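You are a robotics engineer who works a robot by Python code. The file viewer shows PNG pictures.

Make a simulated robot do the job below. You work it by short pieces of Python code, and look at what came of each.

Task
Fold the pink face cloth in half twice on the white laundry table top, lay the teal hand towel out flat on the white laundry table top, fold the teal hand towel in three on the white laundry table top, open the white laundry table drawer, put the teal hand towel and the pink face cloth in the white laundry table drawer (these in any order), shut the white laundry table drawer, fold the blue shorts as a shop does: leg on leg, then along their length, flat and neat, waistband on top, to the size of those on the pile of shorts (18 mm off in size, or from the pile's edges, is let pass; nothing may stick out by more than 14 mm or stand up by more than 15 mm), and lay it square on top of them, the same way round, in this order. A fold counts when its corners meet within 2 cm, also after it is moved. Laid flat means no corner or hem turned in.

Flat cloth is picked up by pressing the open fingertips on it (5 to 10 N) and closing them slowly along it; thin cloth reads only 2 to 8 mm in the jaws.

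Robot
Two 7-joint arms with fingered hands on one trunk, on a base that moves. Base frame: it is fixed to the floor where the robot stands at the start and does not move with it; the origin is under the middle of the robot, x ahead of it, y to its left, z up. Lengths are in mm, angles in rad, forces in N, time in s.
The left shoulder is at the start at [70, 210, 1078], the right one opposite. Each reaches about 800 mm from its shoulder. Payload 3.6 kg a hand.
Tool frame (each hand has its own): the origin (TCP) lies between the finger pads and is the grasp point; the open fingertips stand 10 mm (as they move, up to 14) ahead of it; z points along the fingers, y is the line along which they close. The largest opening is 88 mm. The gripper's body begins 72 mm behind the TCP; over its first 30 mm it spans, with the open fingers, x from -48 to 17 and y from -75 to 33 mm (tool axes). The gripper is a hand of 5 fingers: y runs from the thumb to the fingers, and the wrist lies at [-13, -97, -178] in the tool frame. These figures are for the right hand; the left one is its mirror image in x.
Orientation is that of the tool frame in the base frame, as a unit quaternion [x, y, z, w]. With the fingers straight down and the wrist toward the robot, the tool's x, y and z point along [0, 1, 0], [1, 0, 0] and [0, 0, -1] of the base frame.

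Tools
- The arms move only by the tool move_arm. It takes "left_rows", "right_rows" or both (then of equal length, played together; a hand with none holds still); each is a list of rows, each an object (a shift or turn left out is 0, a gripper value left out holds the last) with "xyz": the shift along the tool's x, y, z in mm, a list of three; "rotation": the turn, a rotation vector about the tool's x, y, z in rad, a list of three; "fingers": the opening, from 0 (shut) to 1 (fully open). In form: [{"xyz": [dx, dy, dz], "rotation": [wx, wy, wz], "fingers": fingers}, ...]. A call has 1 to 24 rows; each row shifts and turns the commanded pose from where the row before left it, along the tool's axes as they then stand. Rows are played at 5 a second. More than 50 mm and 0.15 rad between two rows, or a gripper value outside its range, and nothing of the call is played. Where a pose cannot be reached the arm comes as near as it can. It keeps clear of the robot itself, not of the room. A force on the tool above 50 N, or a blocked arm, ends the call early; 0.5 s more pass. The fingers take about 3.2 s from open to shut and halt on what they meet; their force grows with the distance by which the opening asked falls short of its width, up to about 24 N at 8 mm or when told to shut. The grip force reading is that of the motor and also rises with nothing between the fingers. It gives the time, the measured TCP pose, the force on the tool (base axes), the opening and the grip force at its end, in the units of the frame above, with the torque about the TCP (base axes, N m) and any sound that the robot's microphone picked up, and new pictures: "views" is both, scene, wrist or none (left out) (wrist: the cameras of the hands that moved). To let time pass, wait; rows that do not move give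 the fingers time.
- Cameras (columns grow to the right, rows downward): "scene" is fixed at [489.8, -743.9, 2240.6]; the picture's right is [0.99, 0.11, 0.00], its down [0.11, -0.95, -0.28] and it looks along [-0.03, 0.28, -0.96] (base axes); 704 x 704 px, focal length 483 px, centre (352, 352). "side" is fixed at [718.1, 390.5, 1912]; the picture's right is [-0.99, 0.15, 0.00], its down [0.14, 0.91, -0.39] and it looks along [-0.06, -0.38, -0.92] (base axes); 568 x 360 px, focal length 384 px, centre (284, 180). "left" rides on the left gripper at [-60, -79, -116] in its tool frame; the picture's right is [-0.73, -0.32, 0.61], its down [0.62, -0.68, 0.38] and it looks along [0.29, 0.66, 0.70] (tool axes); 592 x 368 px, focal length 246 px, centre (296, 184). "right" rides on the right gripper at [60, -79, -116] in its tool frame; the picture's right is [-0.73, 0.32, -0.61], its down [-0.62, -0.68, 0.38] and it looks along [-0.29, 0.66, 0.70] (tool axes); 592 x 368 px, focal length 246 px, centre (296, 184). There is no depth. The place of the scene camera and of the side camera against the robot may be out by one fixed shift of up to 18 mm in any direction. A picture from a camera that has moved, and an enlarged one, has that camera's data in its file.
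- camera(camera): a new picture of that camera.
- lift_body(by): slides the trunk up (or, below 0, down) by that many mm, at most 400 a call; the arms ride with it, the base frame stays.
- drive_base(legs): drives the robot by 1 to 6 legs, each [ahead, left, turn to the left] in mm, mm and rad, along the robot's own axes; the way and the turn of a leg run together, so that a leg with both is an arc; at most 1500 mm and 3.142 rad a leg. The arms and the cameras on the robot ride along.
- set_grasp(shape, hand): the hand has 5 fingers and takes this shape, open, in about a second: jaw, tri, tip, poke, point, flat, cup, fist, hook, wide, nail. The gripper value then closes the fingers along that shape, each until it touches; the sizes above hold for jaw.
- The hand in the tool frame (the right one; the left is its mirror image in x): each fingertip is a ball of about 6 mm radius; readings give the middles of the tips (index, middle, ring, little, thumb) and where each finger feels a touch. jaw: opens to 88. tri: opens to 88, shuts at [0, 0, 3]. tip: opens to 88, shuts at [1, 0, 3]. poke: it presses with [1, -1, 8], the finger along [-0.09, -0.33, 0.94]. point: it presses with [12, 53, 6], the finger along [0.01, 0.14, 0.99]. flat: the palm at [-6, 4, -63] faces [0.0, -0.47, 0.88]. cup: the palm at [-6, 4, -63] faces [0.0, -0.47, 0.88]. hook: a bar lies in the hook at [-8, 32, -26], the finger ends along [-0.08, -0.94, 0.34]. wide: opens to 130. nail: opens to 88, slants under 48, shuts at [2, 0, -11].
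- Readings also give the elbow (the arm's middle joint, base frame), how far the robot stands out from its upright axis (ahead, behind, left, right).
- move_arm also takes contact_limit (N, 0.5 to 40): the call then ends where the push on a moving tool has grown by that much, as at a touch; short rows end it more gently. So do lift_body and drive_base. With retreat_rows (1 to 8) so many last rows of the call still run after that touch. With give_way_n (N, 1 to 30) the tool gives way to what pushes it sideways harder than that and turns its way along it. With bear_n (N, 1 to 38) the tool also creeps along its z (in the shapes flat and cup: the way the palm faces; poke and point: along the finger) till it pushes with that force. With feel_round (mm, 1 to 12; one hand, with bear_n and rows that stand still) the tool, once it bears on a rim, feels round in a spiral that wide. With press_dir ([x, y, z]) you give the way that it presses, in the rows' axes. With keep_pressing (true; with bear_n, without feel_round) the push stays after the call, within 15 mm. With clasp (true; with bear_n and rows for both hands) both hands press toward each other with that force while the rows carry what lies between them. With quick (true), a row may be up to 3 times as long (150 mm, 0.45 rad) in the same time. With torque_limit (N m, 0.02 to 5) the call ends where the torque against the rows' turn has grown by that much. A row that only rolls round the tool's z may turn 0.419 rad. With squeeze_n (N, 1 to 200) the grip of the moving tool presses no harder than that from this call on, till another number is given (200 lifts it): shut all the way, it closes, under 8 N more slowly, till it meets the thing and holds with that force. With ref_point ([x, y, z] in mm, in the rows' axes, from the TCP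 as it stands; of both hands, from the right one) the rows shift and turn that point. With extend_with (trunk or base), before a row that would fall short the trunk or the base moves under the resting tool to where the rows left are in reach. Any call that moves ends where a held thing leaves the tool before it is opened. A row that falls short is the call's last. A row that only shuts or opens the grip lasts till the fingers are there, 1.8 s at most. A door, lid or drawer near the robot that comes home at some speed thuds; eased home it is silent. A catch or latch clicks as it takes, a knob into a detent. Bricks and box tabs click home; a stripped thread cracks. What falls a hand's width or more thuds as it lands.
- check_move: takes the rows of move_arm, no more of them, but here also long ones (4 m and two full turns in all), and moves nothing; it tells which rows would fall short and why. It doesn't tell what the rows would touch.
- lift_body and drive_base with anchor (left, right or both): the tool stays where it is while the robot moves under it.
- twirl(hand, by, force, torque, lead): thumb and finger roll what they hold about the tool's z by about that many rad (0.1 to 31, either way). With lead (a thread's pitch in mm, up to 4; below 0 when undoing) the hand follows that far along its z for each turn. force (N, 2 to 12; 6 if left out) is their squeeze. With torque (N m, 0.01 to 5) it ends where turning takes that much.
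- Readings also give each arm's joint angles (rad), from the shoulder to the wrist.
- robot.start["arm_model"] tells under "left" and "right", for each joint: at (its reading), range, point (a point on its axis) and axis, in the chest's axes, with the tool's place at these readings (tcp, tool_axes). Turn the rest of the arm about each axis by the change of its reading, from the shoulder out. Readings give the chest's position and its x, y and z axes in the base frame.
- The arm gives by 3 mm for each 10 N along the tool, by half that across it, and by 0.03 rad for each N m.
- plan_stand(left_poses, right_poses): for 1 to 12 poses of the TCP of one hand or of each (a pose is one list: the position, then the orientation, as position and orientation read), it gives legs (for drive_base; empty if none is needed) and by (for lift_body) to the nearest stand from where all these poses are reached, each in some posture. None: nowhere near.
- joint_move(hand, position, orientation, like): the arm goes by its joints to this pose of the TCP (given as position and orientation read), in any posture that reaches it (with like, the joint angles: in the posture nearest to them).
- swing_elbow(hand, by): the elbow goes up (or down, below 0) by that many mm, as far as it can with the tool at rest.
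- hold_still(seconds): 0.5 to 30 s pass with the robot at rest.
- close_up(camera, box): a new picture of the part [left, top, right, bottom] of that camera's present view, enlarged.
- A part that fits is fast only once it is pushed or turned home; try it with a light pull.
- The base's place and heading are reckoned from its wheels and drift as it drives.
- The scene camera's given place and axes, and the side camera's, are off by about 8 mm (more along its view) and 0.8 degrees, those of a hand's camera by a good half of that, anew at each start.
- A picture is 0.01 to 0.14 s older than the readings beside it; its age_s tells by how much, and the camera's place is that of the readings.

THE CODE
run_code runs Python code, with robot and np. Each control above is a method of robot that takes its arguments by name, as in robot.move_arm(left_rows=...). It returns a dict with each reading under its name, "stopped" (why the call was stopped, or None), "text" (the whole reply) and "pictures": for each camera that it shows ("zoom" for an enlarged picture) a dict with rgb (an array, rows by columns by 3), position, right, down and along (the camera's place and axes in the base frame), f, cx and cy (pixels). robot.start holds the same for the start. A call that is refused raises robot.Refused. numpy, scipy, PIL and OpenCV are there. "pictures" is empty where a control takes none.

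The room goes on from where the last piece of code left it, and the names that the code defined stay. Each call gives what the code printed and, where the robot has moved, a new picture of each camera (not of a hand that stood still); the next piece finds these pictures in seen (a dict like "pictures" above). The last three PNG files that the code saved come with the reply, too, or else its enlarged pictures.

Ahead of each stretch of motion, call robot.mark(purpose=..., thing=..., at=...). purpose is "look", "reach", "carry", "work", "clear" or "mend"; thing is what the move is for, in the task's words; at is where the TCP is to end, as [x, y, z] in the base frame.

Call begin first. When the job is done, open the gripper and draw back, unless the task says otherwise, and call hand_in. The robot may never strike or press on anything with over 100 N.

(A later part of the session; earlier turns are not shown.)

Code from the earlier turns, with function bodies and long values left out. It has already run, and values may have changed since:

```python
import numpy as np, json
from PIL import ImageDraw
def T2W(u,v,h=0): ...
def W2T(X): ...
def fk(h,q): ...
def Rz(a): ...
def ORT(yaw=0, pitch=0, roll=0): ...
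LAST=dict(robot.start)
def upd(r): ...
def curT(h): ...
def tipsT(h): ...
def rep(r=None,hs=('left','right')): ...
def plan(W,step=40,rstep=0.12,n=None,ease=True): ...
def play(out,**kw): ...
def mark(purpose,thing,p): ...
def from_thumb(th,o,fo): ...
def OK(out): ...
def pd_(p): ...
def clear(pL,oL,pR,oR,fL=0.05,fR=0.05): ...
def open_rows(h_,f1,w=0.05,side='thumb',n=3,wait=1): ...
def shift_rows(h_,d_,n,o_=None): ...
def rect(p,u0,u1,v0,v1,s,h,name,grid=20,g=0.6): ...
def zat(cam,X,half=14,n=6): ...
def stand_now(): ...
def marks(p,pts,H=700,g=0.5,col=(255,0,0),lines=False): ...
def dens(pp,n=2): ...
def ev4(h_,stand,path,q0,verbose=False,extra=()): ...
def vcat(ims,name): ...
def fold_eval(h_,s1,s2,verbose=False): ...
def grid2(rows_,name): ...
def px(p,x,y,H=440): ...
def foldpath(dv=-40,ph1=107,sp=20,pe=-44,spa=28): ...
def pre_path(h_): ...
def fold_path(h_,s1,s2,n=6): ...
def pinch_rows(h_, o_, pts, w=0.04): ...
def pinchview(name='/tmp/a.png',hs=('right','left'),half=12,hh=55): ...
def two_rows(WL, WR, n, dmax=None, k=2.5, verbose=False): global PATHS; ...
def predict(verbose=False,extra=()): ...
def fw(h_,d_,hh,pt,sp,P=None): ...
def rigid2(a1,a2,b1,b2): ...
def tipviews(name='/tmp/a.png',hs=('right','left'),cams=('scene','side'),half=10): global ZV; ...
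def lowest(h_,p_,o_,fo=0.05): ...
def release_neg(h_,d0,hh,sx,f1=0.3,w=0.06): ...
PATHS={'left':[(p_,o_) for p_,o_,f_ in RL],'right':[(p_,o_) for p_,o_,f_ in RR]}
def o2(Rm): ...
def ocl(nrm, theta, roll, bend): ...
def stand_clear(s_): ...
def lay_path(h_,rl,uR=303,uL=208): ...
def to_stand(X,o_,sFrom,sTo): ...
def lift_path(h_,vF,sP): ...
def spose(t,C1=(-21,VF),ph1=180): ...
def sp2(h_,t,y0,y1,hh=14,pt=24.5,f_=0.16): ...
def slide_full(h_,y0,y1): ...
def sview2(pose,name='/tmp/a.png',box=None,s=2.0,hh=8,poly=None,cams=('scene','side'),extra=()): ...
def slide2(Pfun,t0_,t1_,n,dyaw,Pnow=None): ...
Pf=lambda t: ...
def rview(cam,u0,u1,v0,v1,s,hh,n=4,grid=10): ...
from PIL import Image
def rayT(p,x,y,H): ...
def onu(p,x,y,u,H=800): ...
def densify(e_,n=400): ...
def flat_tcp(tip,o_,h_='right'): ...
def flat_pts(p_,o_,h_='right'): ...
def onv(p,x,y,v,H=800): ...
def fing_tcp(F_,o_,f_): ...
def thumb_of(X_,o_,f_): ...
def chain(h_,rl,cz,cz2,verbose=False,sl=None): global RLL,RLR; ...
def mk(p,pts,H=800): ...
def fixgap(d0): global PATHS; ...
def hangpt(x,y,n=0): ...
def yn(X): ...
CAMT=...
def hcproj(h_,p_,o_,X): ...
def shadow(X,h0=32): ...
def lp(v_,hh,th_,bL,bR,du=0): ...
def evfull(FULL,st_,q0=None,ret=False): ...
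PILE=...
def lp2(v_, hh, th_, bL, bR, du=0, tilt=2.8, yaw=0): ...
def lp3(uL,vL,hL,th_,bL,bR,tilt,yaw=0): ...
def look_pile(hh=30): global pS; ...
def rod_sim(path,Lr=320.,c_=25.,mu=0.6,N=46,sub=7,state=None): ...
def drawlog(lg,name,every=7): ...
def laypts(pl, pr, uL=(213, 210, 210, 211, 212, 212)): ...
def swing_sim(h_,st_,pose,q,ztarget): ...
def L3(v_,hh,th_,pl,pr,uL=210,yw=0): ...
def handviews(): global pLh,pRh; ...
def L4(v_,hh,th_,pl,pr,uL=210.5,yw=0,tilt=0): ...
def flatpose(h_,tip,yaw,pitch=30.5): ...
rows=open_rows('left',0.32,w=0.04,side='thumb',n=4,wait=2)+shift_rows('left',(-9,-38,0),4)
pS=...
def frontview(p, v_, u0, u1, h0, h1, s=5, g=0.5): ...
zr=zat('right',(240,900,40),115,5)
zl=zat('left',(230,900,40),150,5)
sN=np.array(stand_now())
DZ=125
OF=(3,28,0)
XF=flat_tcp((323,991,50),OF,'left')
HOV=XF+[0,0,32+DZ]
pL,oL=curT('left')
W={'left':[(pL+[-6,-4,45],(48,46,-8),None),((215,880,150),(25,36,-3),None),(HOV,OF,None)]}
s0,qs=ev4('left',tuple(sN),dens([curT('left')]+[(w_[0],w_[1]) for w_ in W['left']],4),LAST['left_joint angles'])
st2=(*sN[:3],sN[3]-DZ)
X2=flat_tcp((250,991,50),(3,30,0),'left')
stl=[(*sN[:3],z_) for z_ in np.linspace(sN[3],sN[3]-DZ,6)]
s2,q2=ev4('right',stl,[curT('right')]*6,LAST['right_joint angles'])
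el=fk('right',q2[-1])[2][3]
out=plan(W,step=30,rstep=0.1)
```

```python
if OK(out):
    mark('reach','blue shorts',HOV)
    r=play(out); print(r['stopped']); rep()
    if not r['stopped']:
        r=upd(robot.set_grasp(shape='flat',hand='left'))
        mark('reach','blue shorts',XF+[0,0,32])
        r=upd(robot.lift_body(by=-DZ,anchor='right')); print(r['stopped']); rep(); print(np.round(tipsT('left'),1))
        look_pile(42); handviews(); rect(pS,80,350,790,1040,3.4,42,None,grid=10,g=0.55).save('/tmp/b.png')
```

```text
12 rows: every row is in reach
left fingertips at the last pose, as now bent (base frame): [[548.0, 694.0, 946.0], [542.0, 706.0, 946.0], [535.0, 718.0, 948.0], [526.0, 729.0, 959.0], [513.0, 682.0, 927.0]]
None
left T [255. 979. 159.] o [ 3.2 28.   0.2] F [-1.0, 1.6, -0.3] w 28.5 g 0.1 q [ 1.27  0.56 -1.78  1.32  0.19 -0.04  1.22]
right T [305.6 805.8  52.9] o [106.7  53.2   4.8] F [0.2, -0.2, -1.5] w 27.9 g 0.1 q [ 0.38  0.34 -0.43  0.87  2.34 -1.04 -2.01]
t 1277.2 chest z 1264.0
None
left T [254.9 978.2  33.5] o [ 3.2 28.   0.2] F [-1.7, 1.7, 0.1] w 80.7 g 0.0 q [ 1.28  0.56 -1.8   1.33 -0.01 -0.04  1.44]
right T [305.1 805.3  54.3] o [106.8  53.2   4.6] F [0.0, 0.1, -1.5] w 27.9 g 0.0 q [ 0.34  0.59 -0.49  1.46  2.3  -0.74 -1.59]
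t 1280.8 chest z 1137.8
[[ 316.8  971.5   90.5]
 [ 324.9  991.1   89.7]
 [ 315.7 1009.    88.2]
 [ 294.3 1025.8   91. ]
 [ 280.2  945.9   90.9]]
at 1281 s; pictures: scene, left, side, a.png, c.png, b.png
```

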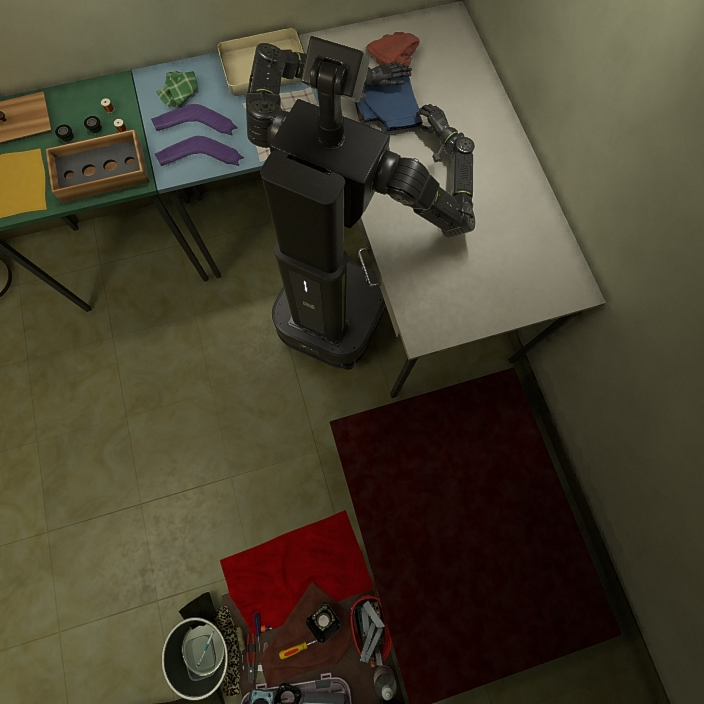

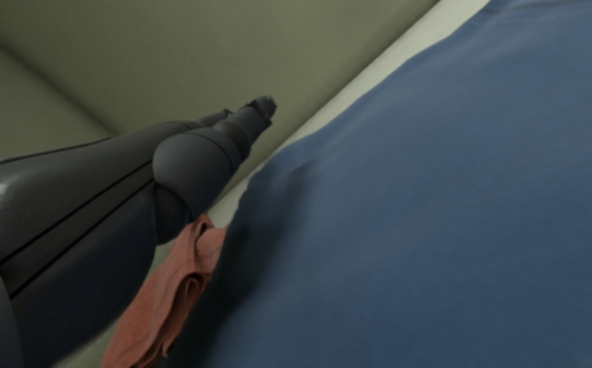

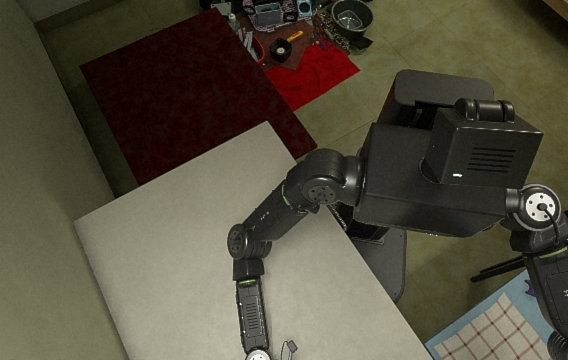

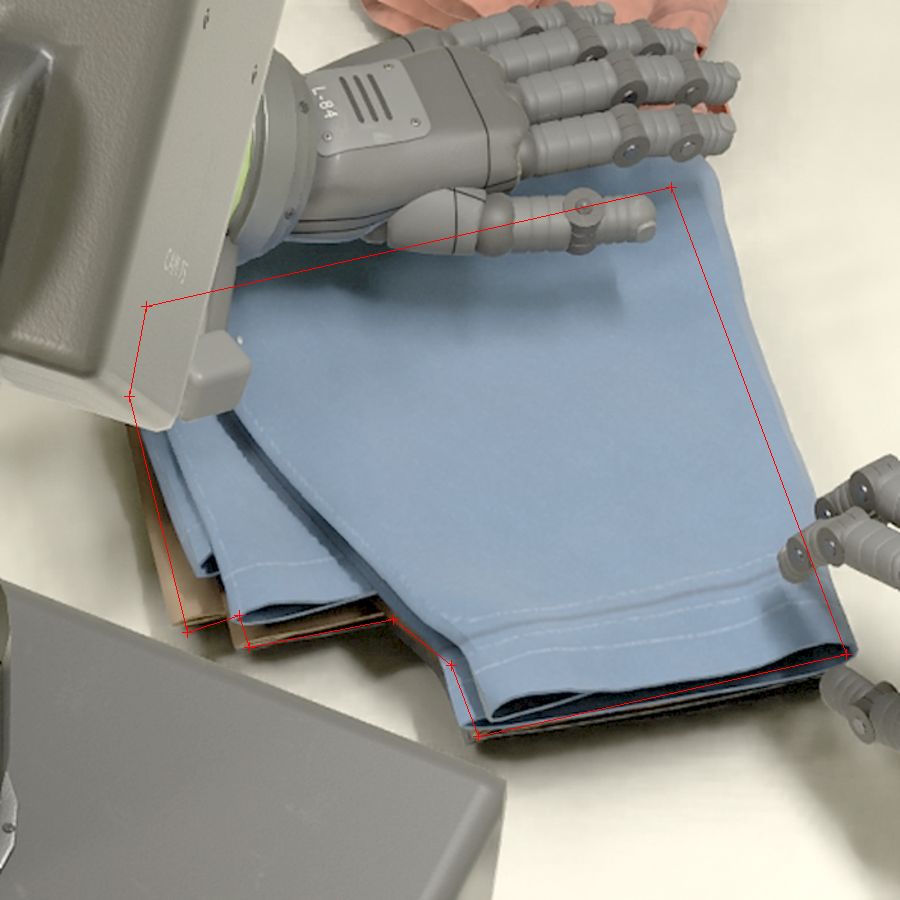

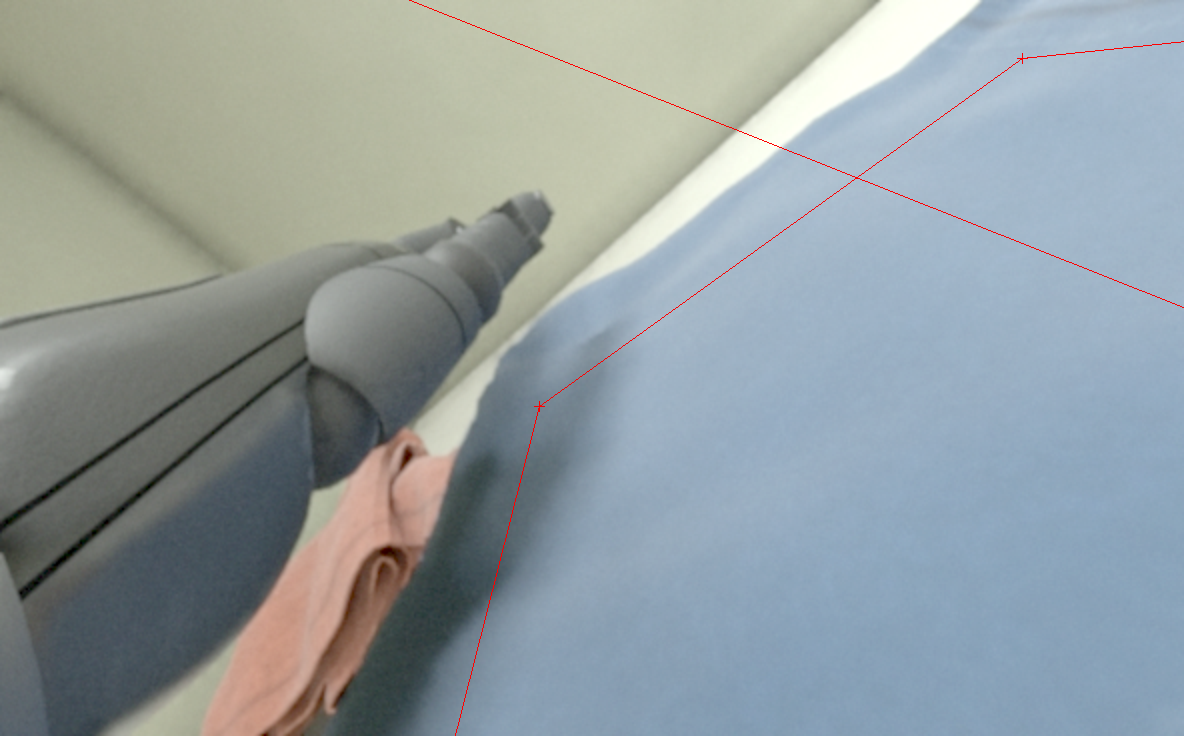

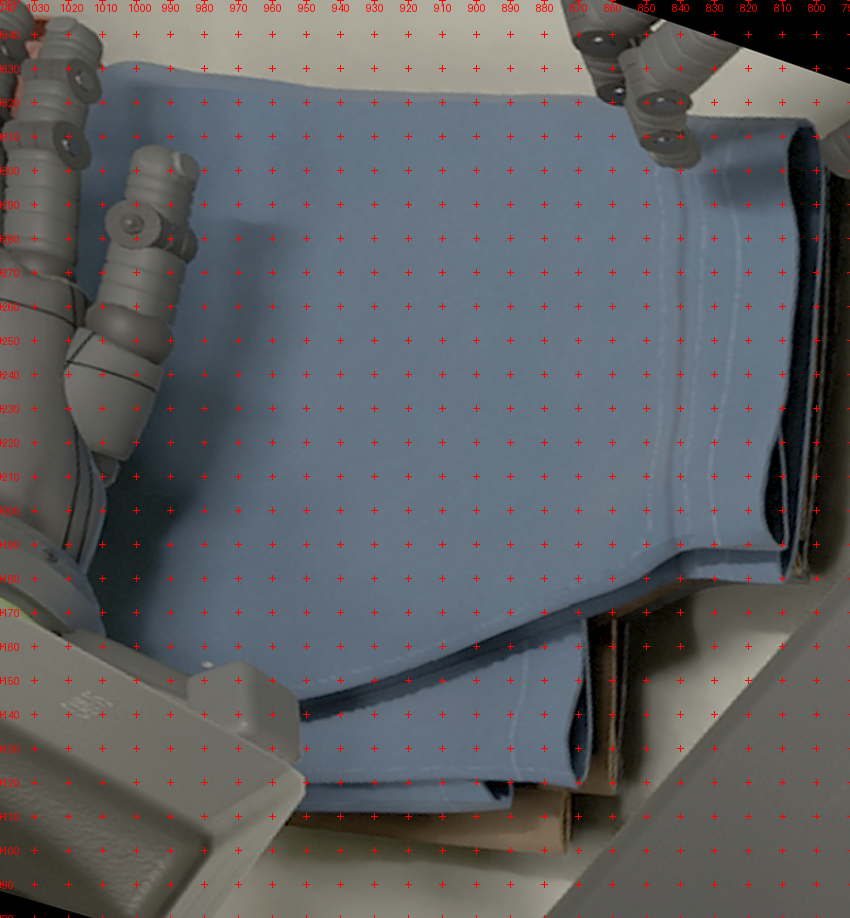

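```python
pL,oL=curT('left'); OF=(3,28,0)
X0_=np.array([250,969,1.0])
out=plan({'left':[(X0_+[1,0,14],OF,None),(X0_,OF,None)]},step=8,rstep=0.05)
if OK(out):
    mark('reach','blue shorts',X0_)
    r=play(out); print(r['stopped']); rep(); print(np.round(tipsT('left'),1))
    zr=zat('right',(240,900,40),115,3); f1=frontview(zr,998,90,350,0,90,5)
    if not r['stopped']:
        mark('work','blue shorts',X0_+[0,9,0])
        r=play({'left_rows':shift_rows('left',(0,9,0),6)}); print(r['stopped']); rep()
        look_pile(42); zr=zat('right',(240,900,40),115,3); vcat([f1,frontview(zr,998,90,350,0,90,5)],'/tmp/c.png')
```

```text
7 rows: every row is in reach
left fingertips at the last pose, as now bent (base frame): [[588.0, 697.0, 838.0], [588.0, 718.0, 838.0], [573.0, 731.0, 837.0], [546.0, 739.0, 838.0], [564.0, 659.0, 839.0]]
None
left T [250.  969.1   1.3] o [ 2.7 27.9  0.1] F [-1.1, 1.1, 0.8] w 80.7 g 0.0 q [ 1.16  0.55 -1.71  1.28 -0.06 -0.02  1.38]
right T [305.1 805.3  53.8] o [106.7  53.2   4.8] F [-0.2, -0.1, -1.7] w 27.9 g 0.0 q [ 0.34  0.59 -0.49  1.46  2.3  -0.74 -1.59]
t 1283.1 chest z 1137.8
[[ 312.   961.9   58.2]
 [ 320.3  981.4   57.3]
 [ 311.6  999.3   57.8]
 [ 289.9 1016.4   58.6]
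 [ 275.1  936.7   58.7]]
None
left T [249.9 978.3   1.2] o [ 2.7 27.9  0.1] F [-1.1, 1.5, -0.1] w 80.7 g 0.1 q [ 1.16  0.54 -1.72  1.25 -0.06  0.01  1.38]
right T [305.1 805.3  53.8] o [106.7  53.2   4.8] F [-0.2, 0.2, -1.8] w 27.9 g 0.1 q [ 0.34  0.59 -0.49  1.46  2.3  -0.74 -1.6 ]
t 1284.6 chest z 1137.8
at 1285 s; pictures: scene, left, side, a.png, b.png, c.png
```

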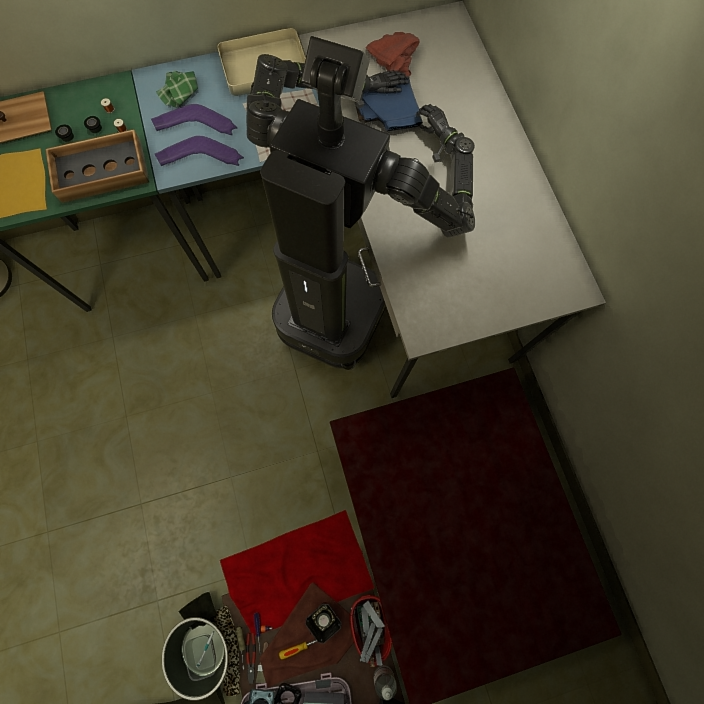

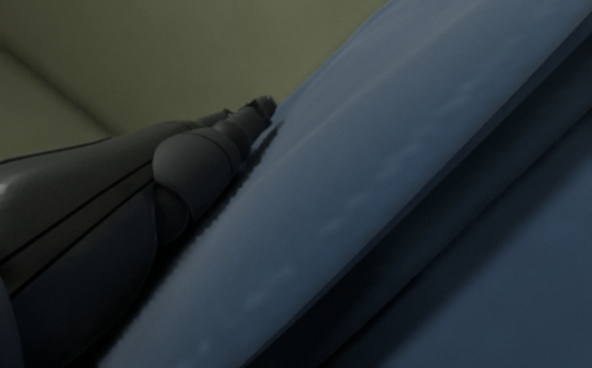

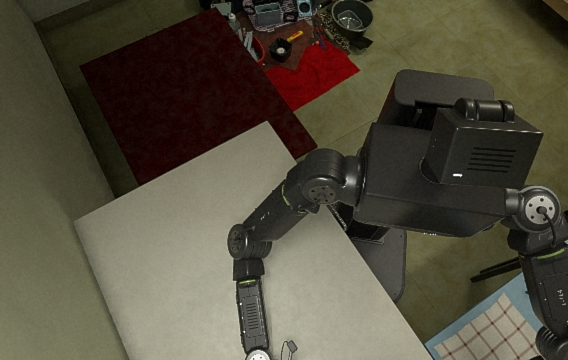

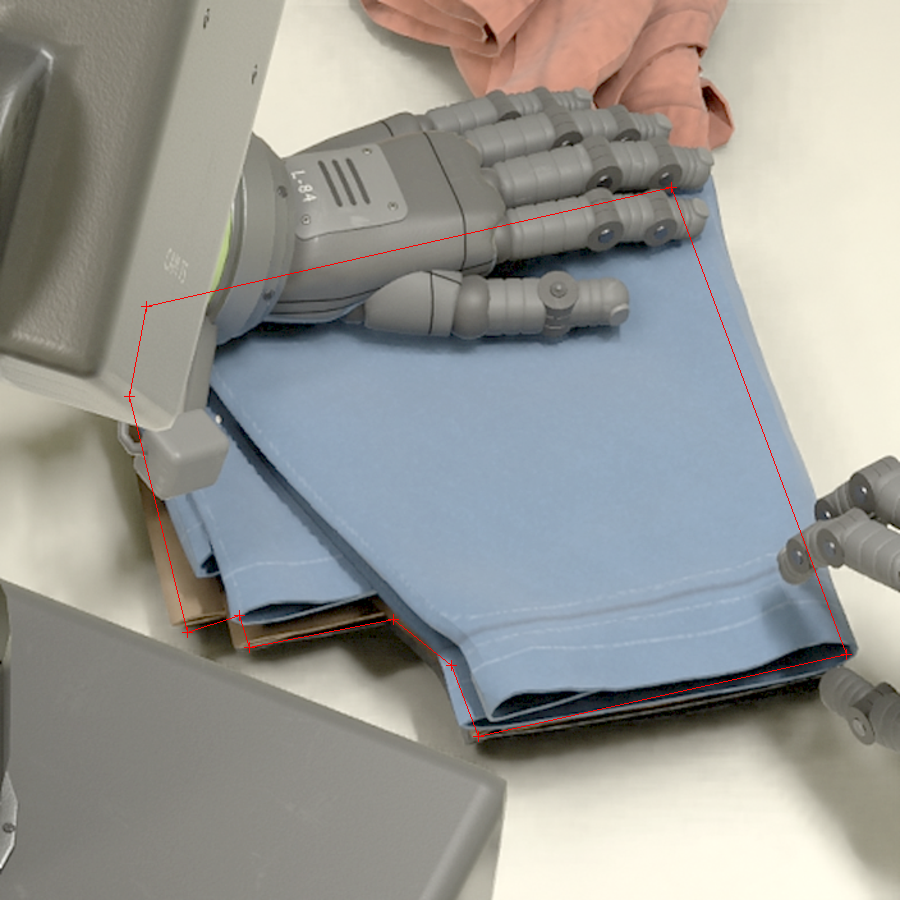

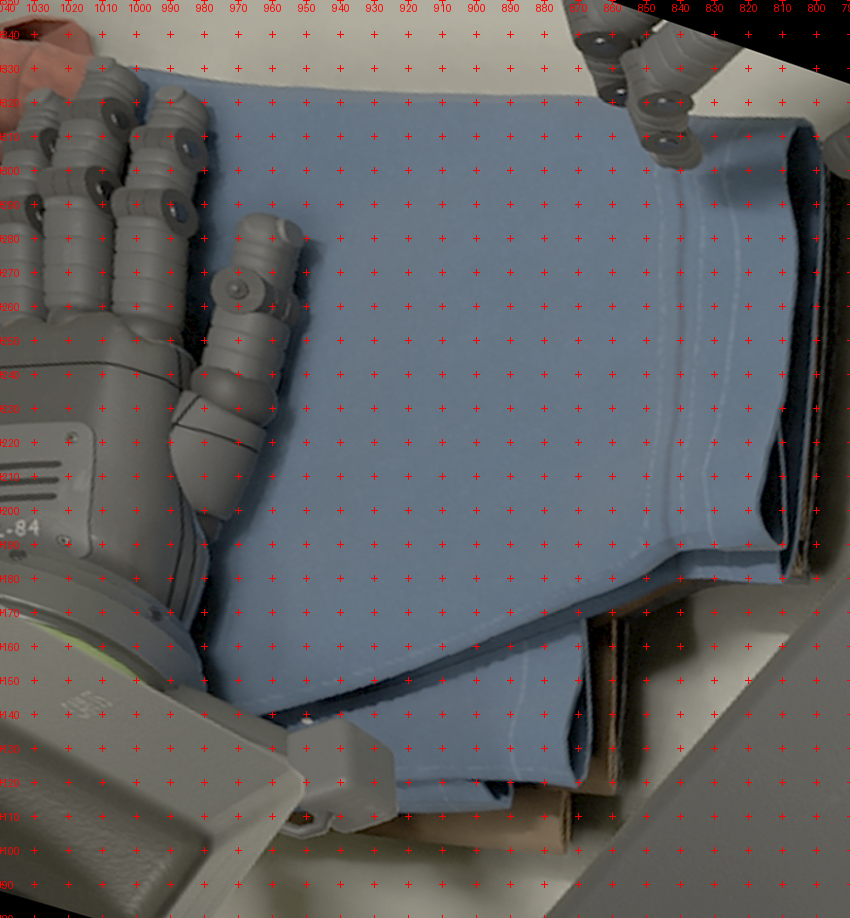

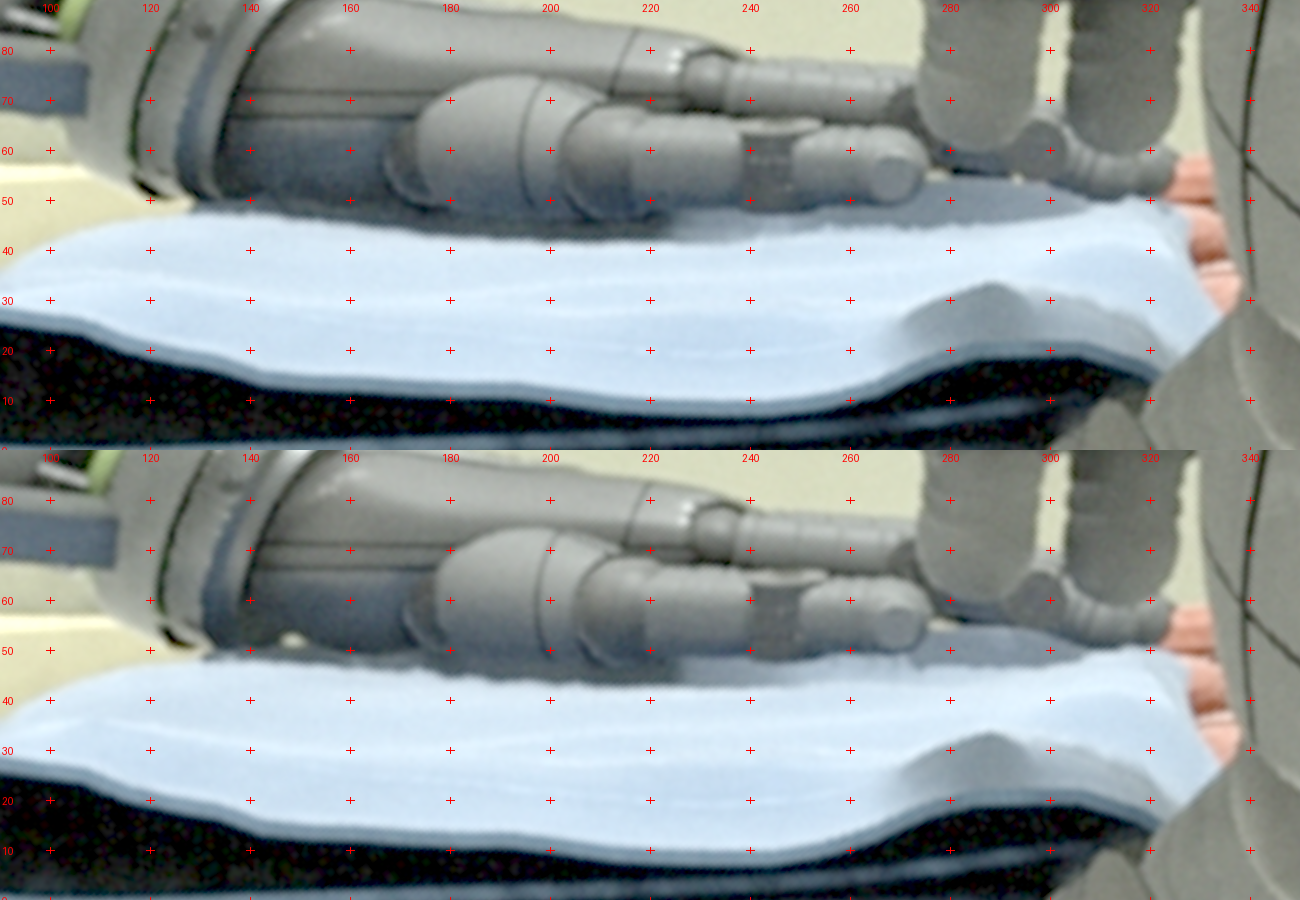

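```python
OT=(100,24.5,0); fT=0.16
XT=from_thumb(np.array([245,836,49.]),OT,fT); pR,oR=curT('right'); pL,oL=curT('left')
WR=[(pR+[-8,-2,22],(105,46,4)),(XT+[8,-6,22],(101,29,1)),(XT,OT)]
WL=[(pL+[0,-1,6],OF),(pL+[0,-8,6],OF),(np.array([250,969,-0.5]),OF)]
out=two_rows(WL,WR,11)
for i,r_ in enumerate(out['right_rows']): r_['fingers']=float(max(fT,0.34-0.04*(i+1)))
predict()
for (p_,o_),r_ in zip(PATHS['right'],out['right_rows']): print(thumb_of(p_,o_,r_['fingers']).round(0),end=' ')
if OK(out):
    mark('reach','blue shorts',XT)
    r=play(out); print(r['stopped']); rep()
    if not r['stopped']:
        mark('work','blue shorts',XT+[0,0,-8])
        r=upd(robot.move_arm(right_rows=[{'xyz':[0,0,0]}]*8,bear_n=2.5,press_dir=pd_(24.5))); print(r['stopped']); rep(); print(np.round(tipsT('right'),1))
        look_pile(42)
```

```text
max step [np.float64(4.2), np.float64(13.8)] max turn [np.float64(0.002), np.float64(0.062)] spacing [190.6 168.7 134.9]
left score 0.71 [ 1.15  0.51 -1.71  1.24 -0.06 -0.    1.38]
right score 0.58 [ 0.82  0.73 -1.17  1.79  0.9  -0.49  0.13]
arm clearance 70
[307. 795.  42.] [304. 794.  53.] [300. 794.  62.] [293. 797.  65.] [284. 804.  67.] [274. 813.  68.] [264. 822.  69.] [256. 829.  70.] [250. 833.  67.] [246. 835.  55.] [245. 836.  49.] 11 rows: every row is in reach
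left fingertips at the last pose, as now bent (base frame): [[588.0, 697.0, 836.0], [588.0, 718.0, 837.0], [573.0, 731.0, 837.0], [546.0, 739.0, 836.0], [564.0, 659.0, 838.0]]
right fingertips at the last pose, as now bent (base frame): [[554.0, 579.0, 842.0], [567.0, 588.0, 841.0], [579.0, 593.0, 845.0], [591.0, 598.0, 855.0], [580.0, 549.0, 824.0]]
None
left T [249.4 969.   -0.4] o [ 2.7 28.   0.1] F [-1.1, 1.3, 0.5] w 80.7 g 0.0 q [ 1.15  0.54 -1.7   1.28 -0.06 -0.02  1.37]
right T [243.2 848.2  56.5] o [100.2  24.7   0. ] F [0.8, -0.6, -0.6] w 13.5 g 0.2 q [ 0.78  0.71 -1.12  1.81  0.89 -0.51  0.11]
t 1287.3 chest z 1138.5
None
left T [249.5 969.   -0.4] o [ 2.7 27.9  0.2] F [-1.2, 1.3, 0.8] w 80.7 g 0.1 q [ 1.15  0.54 -1.7   1.28 -0.06 -0.02  1.37]
right T [243.6 847.7  47.6] o [100.2  24.7   0. ] F [0.3, -0.3, 0.4] w 14.1 g 0.0 q [ 0.77  0.71 -1.13  1.79  0.88 -0.49  0.1 ]
t 1289.4 chest z 1138.5
[[236.3 859.7  50. ]
 [249.7 862.9  49.9]
 [263.4 863.9  53.5]
 [277.3 863.7  63.9]
 [245.4 836.7  40.4]]
at 1289 s; pictures: scene, right, left, side, a.png, b.png
```

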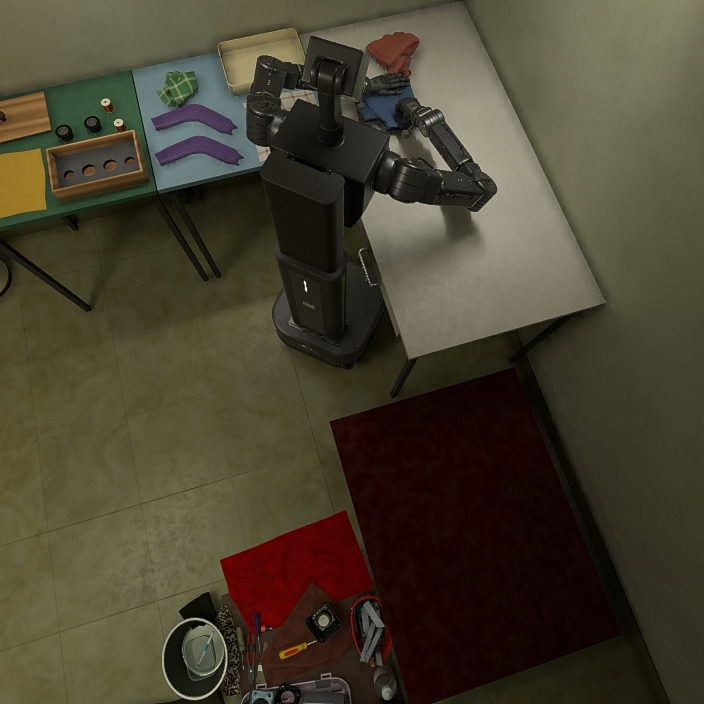

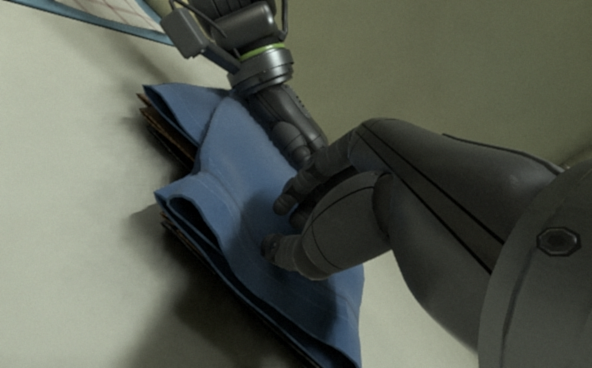

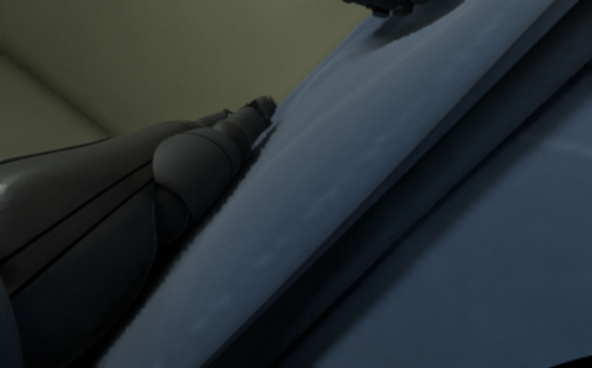

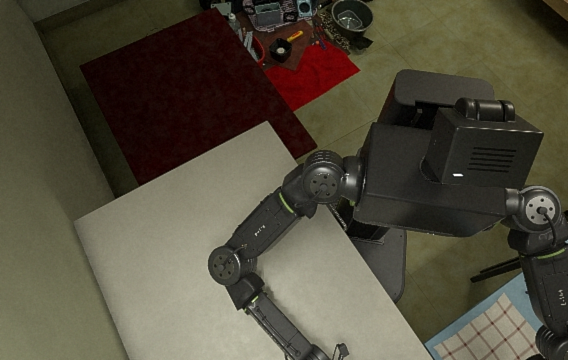

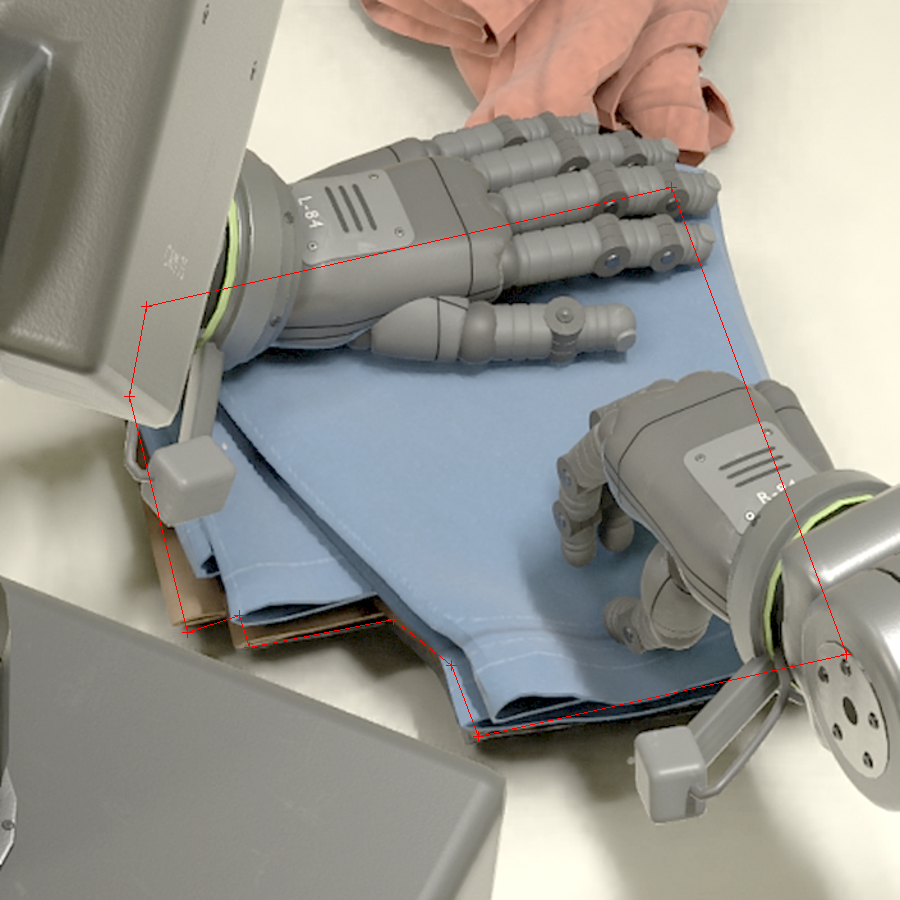

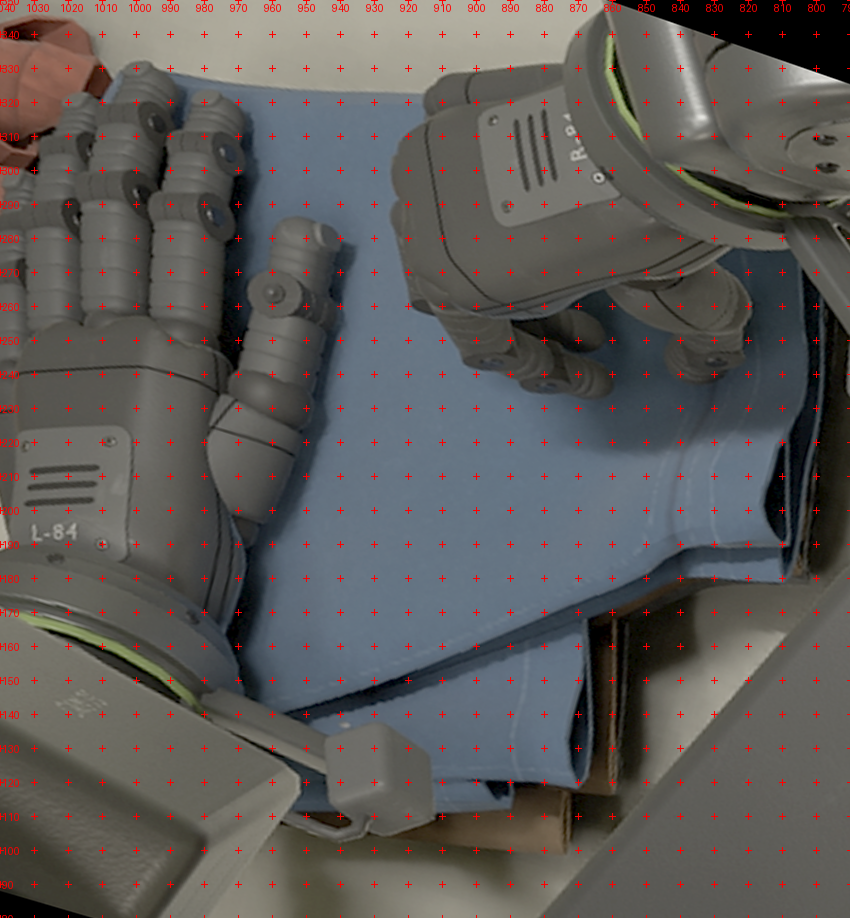

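```python
out={'left_rows':[{'xyz':[0,0,0]}]*2+shift_rows('left',(0,10,0),7),'right_rows':shift_rows('right',(0,0,-1.0),2)+shift_rows('right',(0.5,10,0),7)}
if OK(out):
    mark('work','blue shorts',curT('right')[0]+[0.5,10,-1])
    r=play(out); print(r['stopped']); rep(); print(np.round(tipsT('right'),1))
    look_pile(42); marks(zat('right',(220,860,35),130,3),[],H=800).save('/tmp/c.png')
```

```text
9 rows: every row is in reach
left fingertips at the last pose, as now bent (base frame): [[584.0, 706.0, 837.0], [584.0, 727.0, 837.0], [569.0, 740.0, 837.0], [542.0, 748.0, 836.0], [560.0, 668.0, 838.0]]
right fingertips at the last pose, as now bent (base frame): [[555.0, 583.0, 829.0], [567.0, 590.0, 829.0], [579.0, 597.0, 832.0], [591.0, 602.0, 842.0], [572.0, 565.0, 819.0]]
None
left T [250.  979.6   0.4] o [ 2.7 27.9  0.2] F [-1.1, 1.2, 0.3] w 80.7 g 0.1 q [ 1.16  0.54 -1.71  1.24 -0.06  0.02  1.37]
right T [243.6 858.1  46.8] o [100.2  24.7   0. ] F [1.0, -0.6, 0.4] w 11.7 g 0.2 q [ 0.78  0.68 -1.13  1.75  0.9  -0.49  0.09]
t 1292.0 chest z 1138.5
[[236.4 870.1  49.2]
 [249.7 873.3  49.1]
 [263.5 874.3  52.7]
 [277.3 874.1  63.1]
 [246.9 847.2  38. ]]
at 1292 s; pictures: scene, right, left, side, a.png, b.png, c.png
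```

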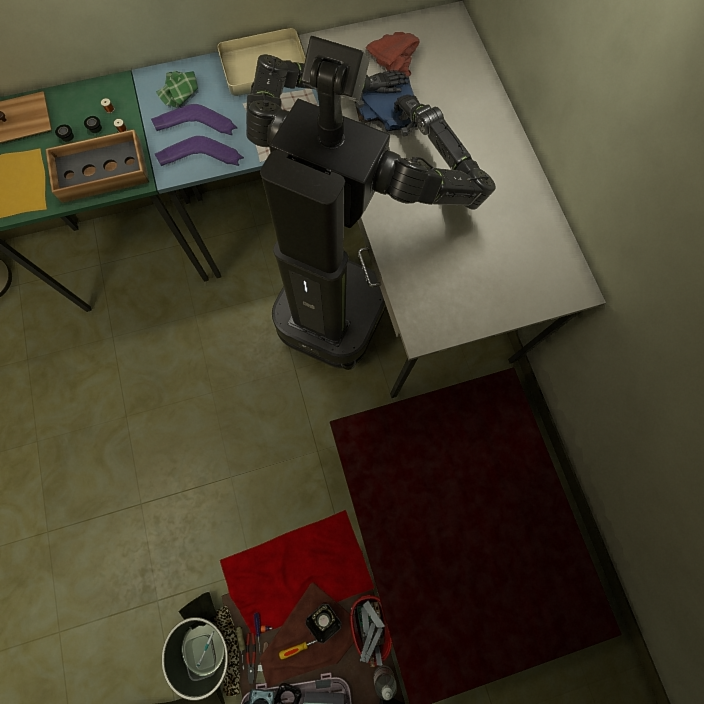

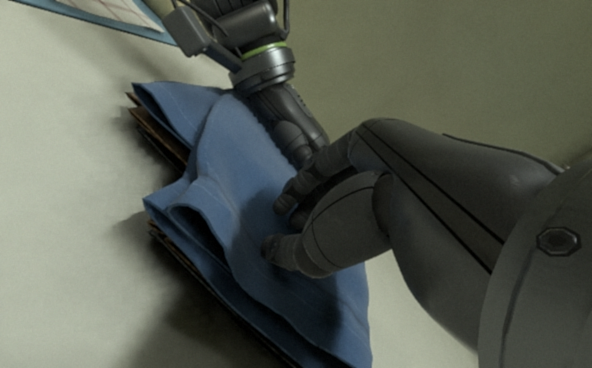

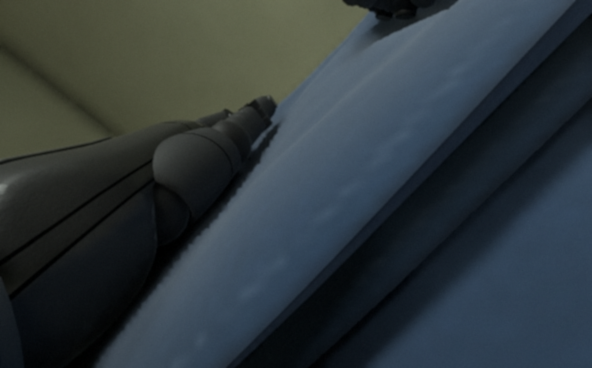

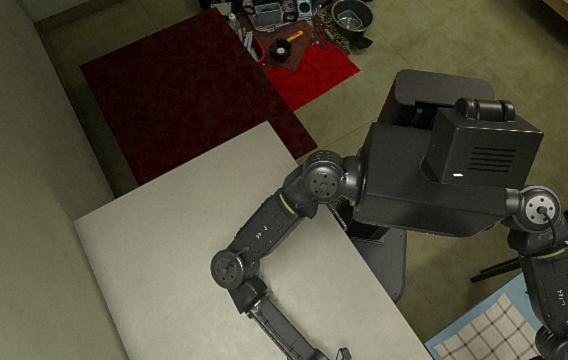

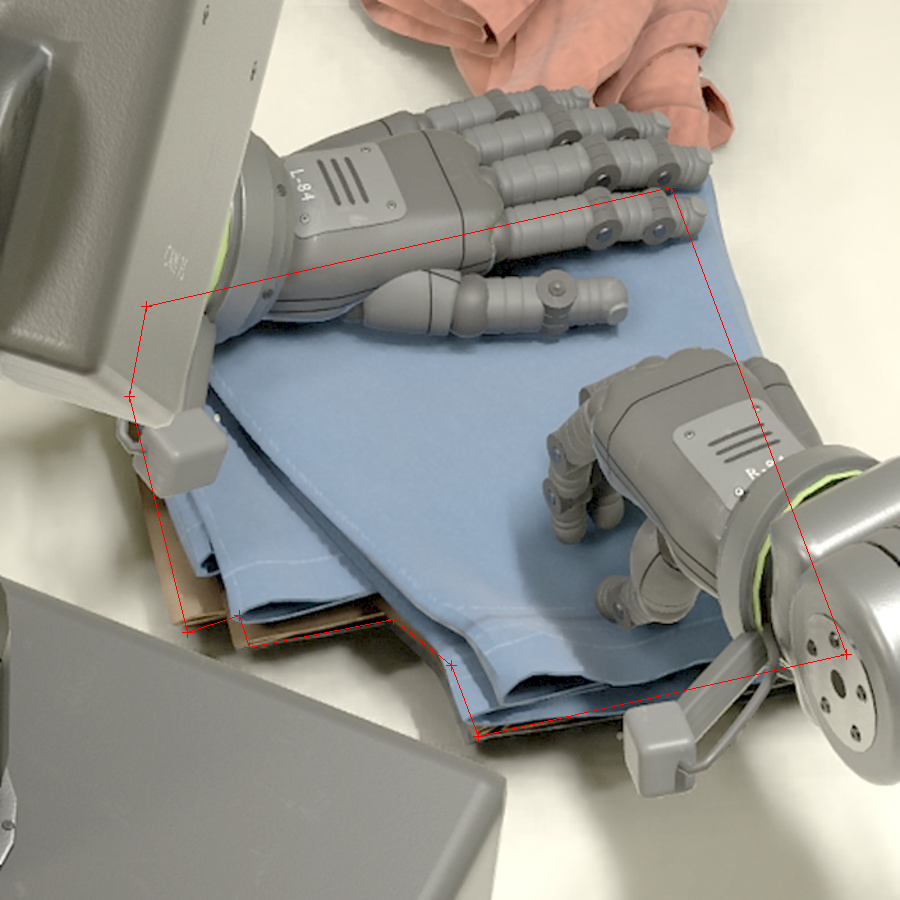

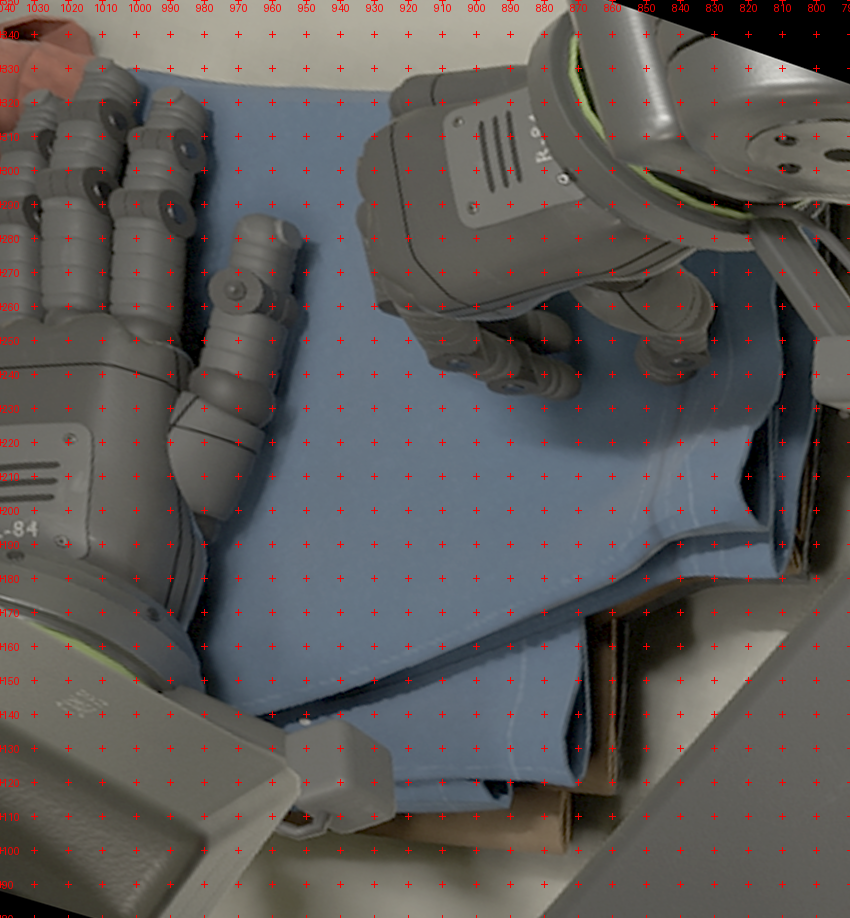

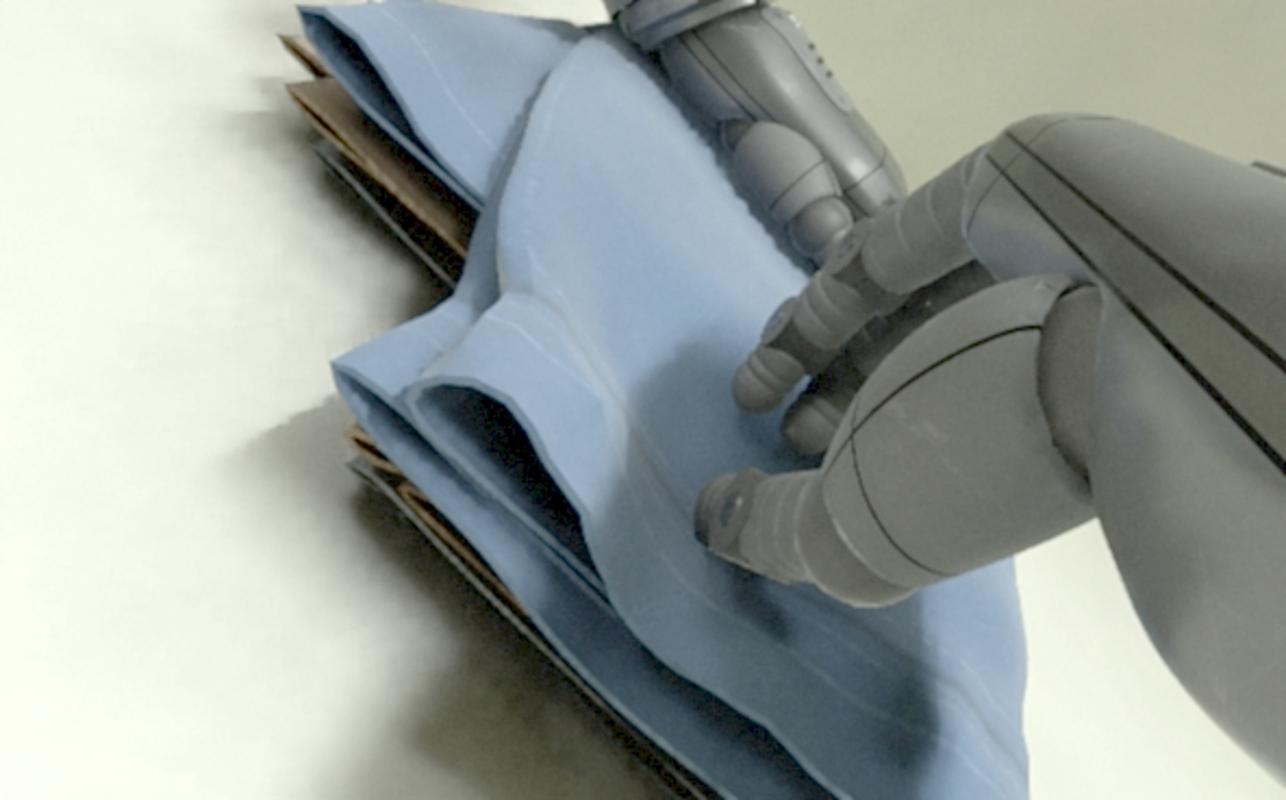

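```python
pL,oL=curT('left'); OP=(3,26,0)
tipn=flat_pts(pL,OF,'left')[1]; XP=flat_tcp(tipn+[0,0,0],OP,'left')
out=plan({'left':[(XP,OP,None)]},step=4,rstep=0.015)
if OK(out):
    mark('work','blue shorts',XP+[0,0,-10])
    r=play(out); print(r['stopped'])
    r=upd(robot.move_arm(left_rows=[{'xyz':[0,0,0]}]*10,bear_n=14,press_dir=pd_(26))); print(r['stopped']); rep(); print(np.round(tipsT('left'),1))
    print('cam',(curT('left')[0]+ORT(*curT('left')[1])@CAMT['left'][0]).round(0))
    look_pile(42); marks(zat('right',(220,900,35),130,3),[],H=800).save('/tmp/c.png')
```

```text
4 rows: every row is in reach
left fingertips at the last pose, as now bent (base frame): [[584.0, 707.0, 837.0], [584.0, 728.0, 837.0], [568.0, 741.0, 837.0], [542.0, 749.0, 837.0], [560.0, 669.0, 840.0]]
None
None
left T [248.  979.2 -18.1] o [ 3.4 26.4 -0.3] F [-0.2, 1.6, 11.9] w 0.0 g 0.0 q [ 1.14  0.51 -1.72  1.18 -0.05  0.03  1.37]
right T [243.4 857.7  47. ] o [100.2  24.7   0. ] F [0.7, 0.0, 0.2] w 13.5 g 0.1 q [ 0.78  0.68 -1.14  1.75  0.9  -0.49  0.09]
t 1296.2 chest z 1138.6
[[ 312.6  973.1   35.8]
 [ 320.8  992.6   35.1]
 [ 309.7 1010.7   36.5]
 [ 288.9 1027.3   37.8]
 [ 275.1  946.4   37.2]]
cam [129. 913.  51.]
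at 1296 s; pictures: scene, left, side, a.png, b.png, c.png
```

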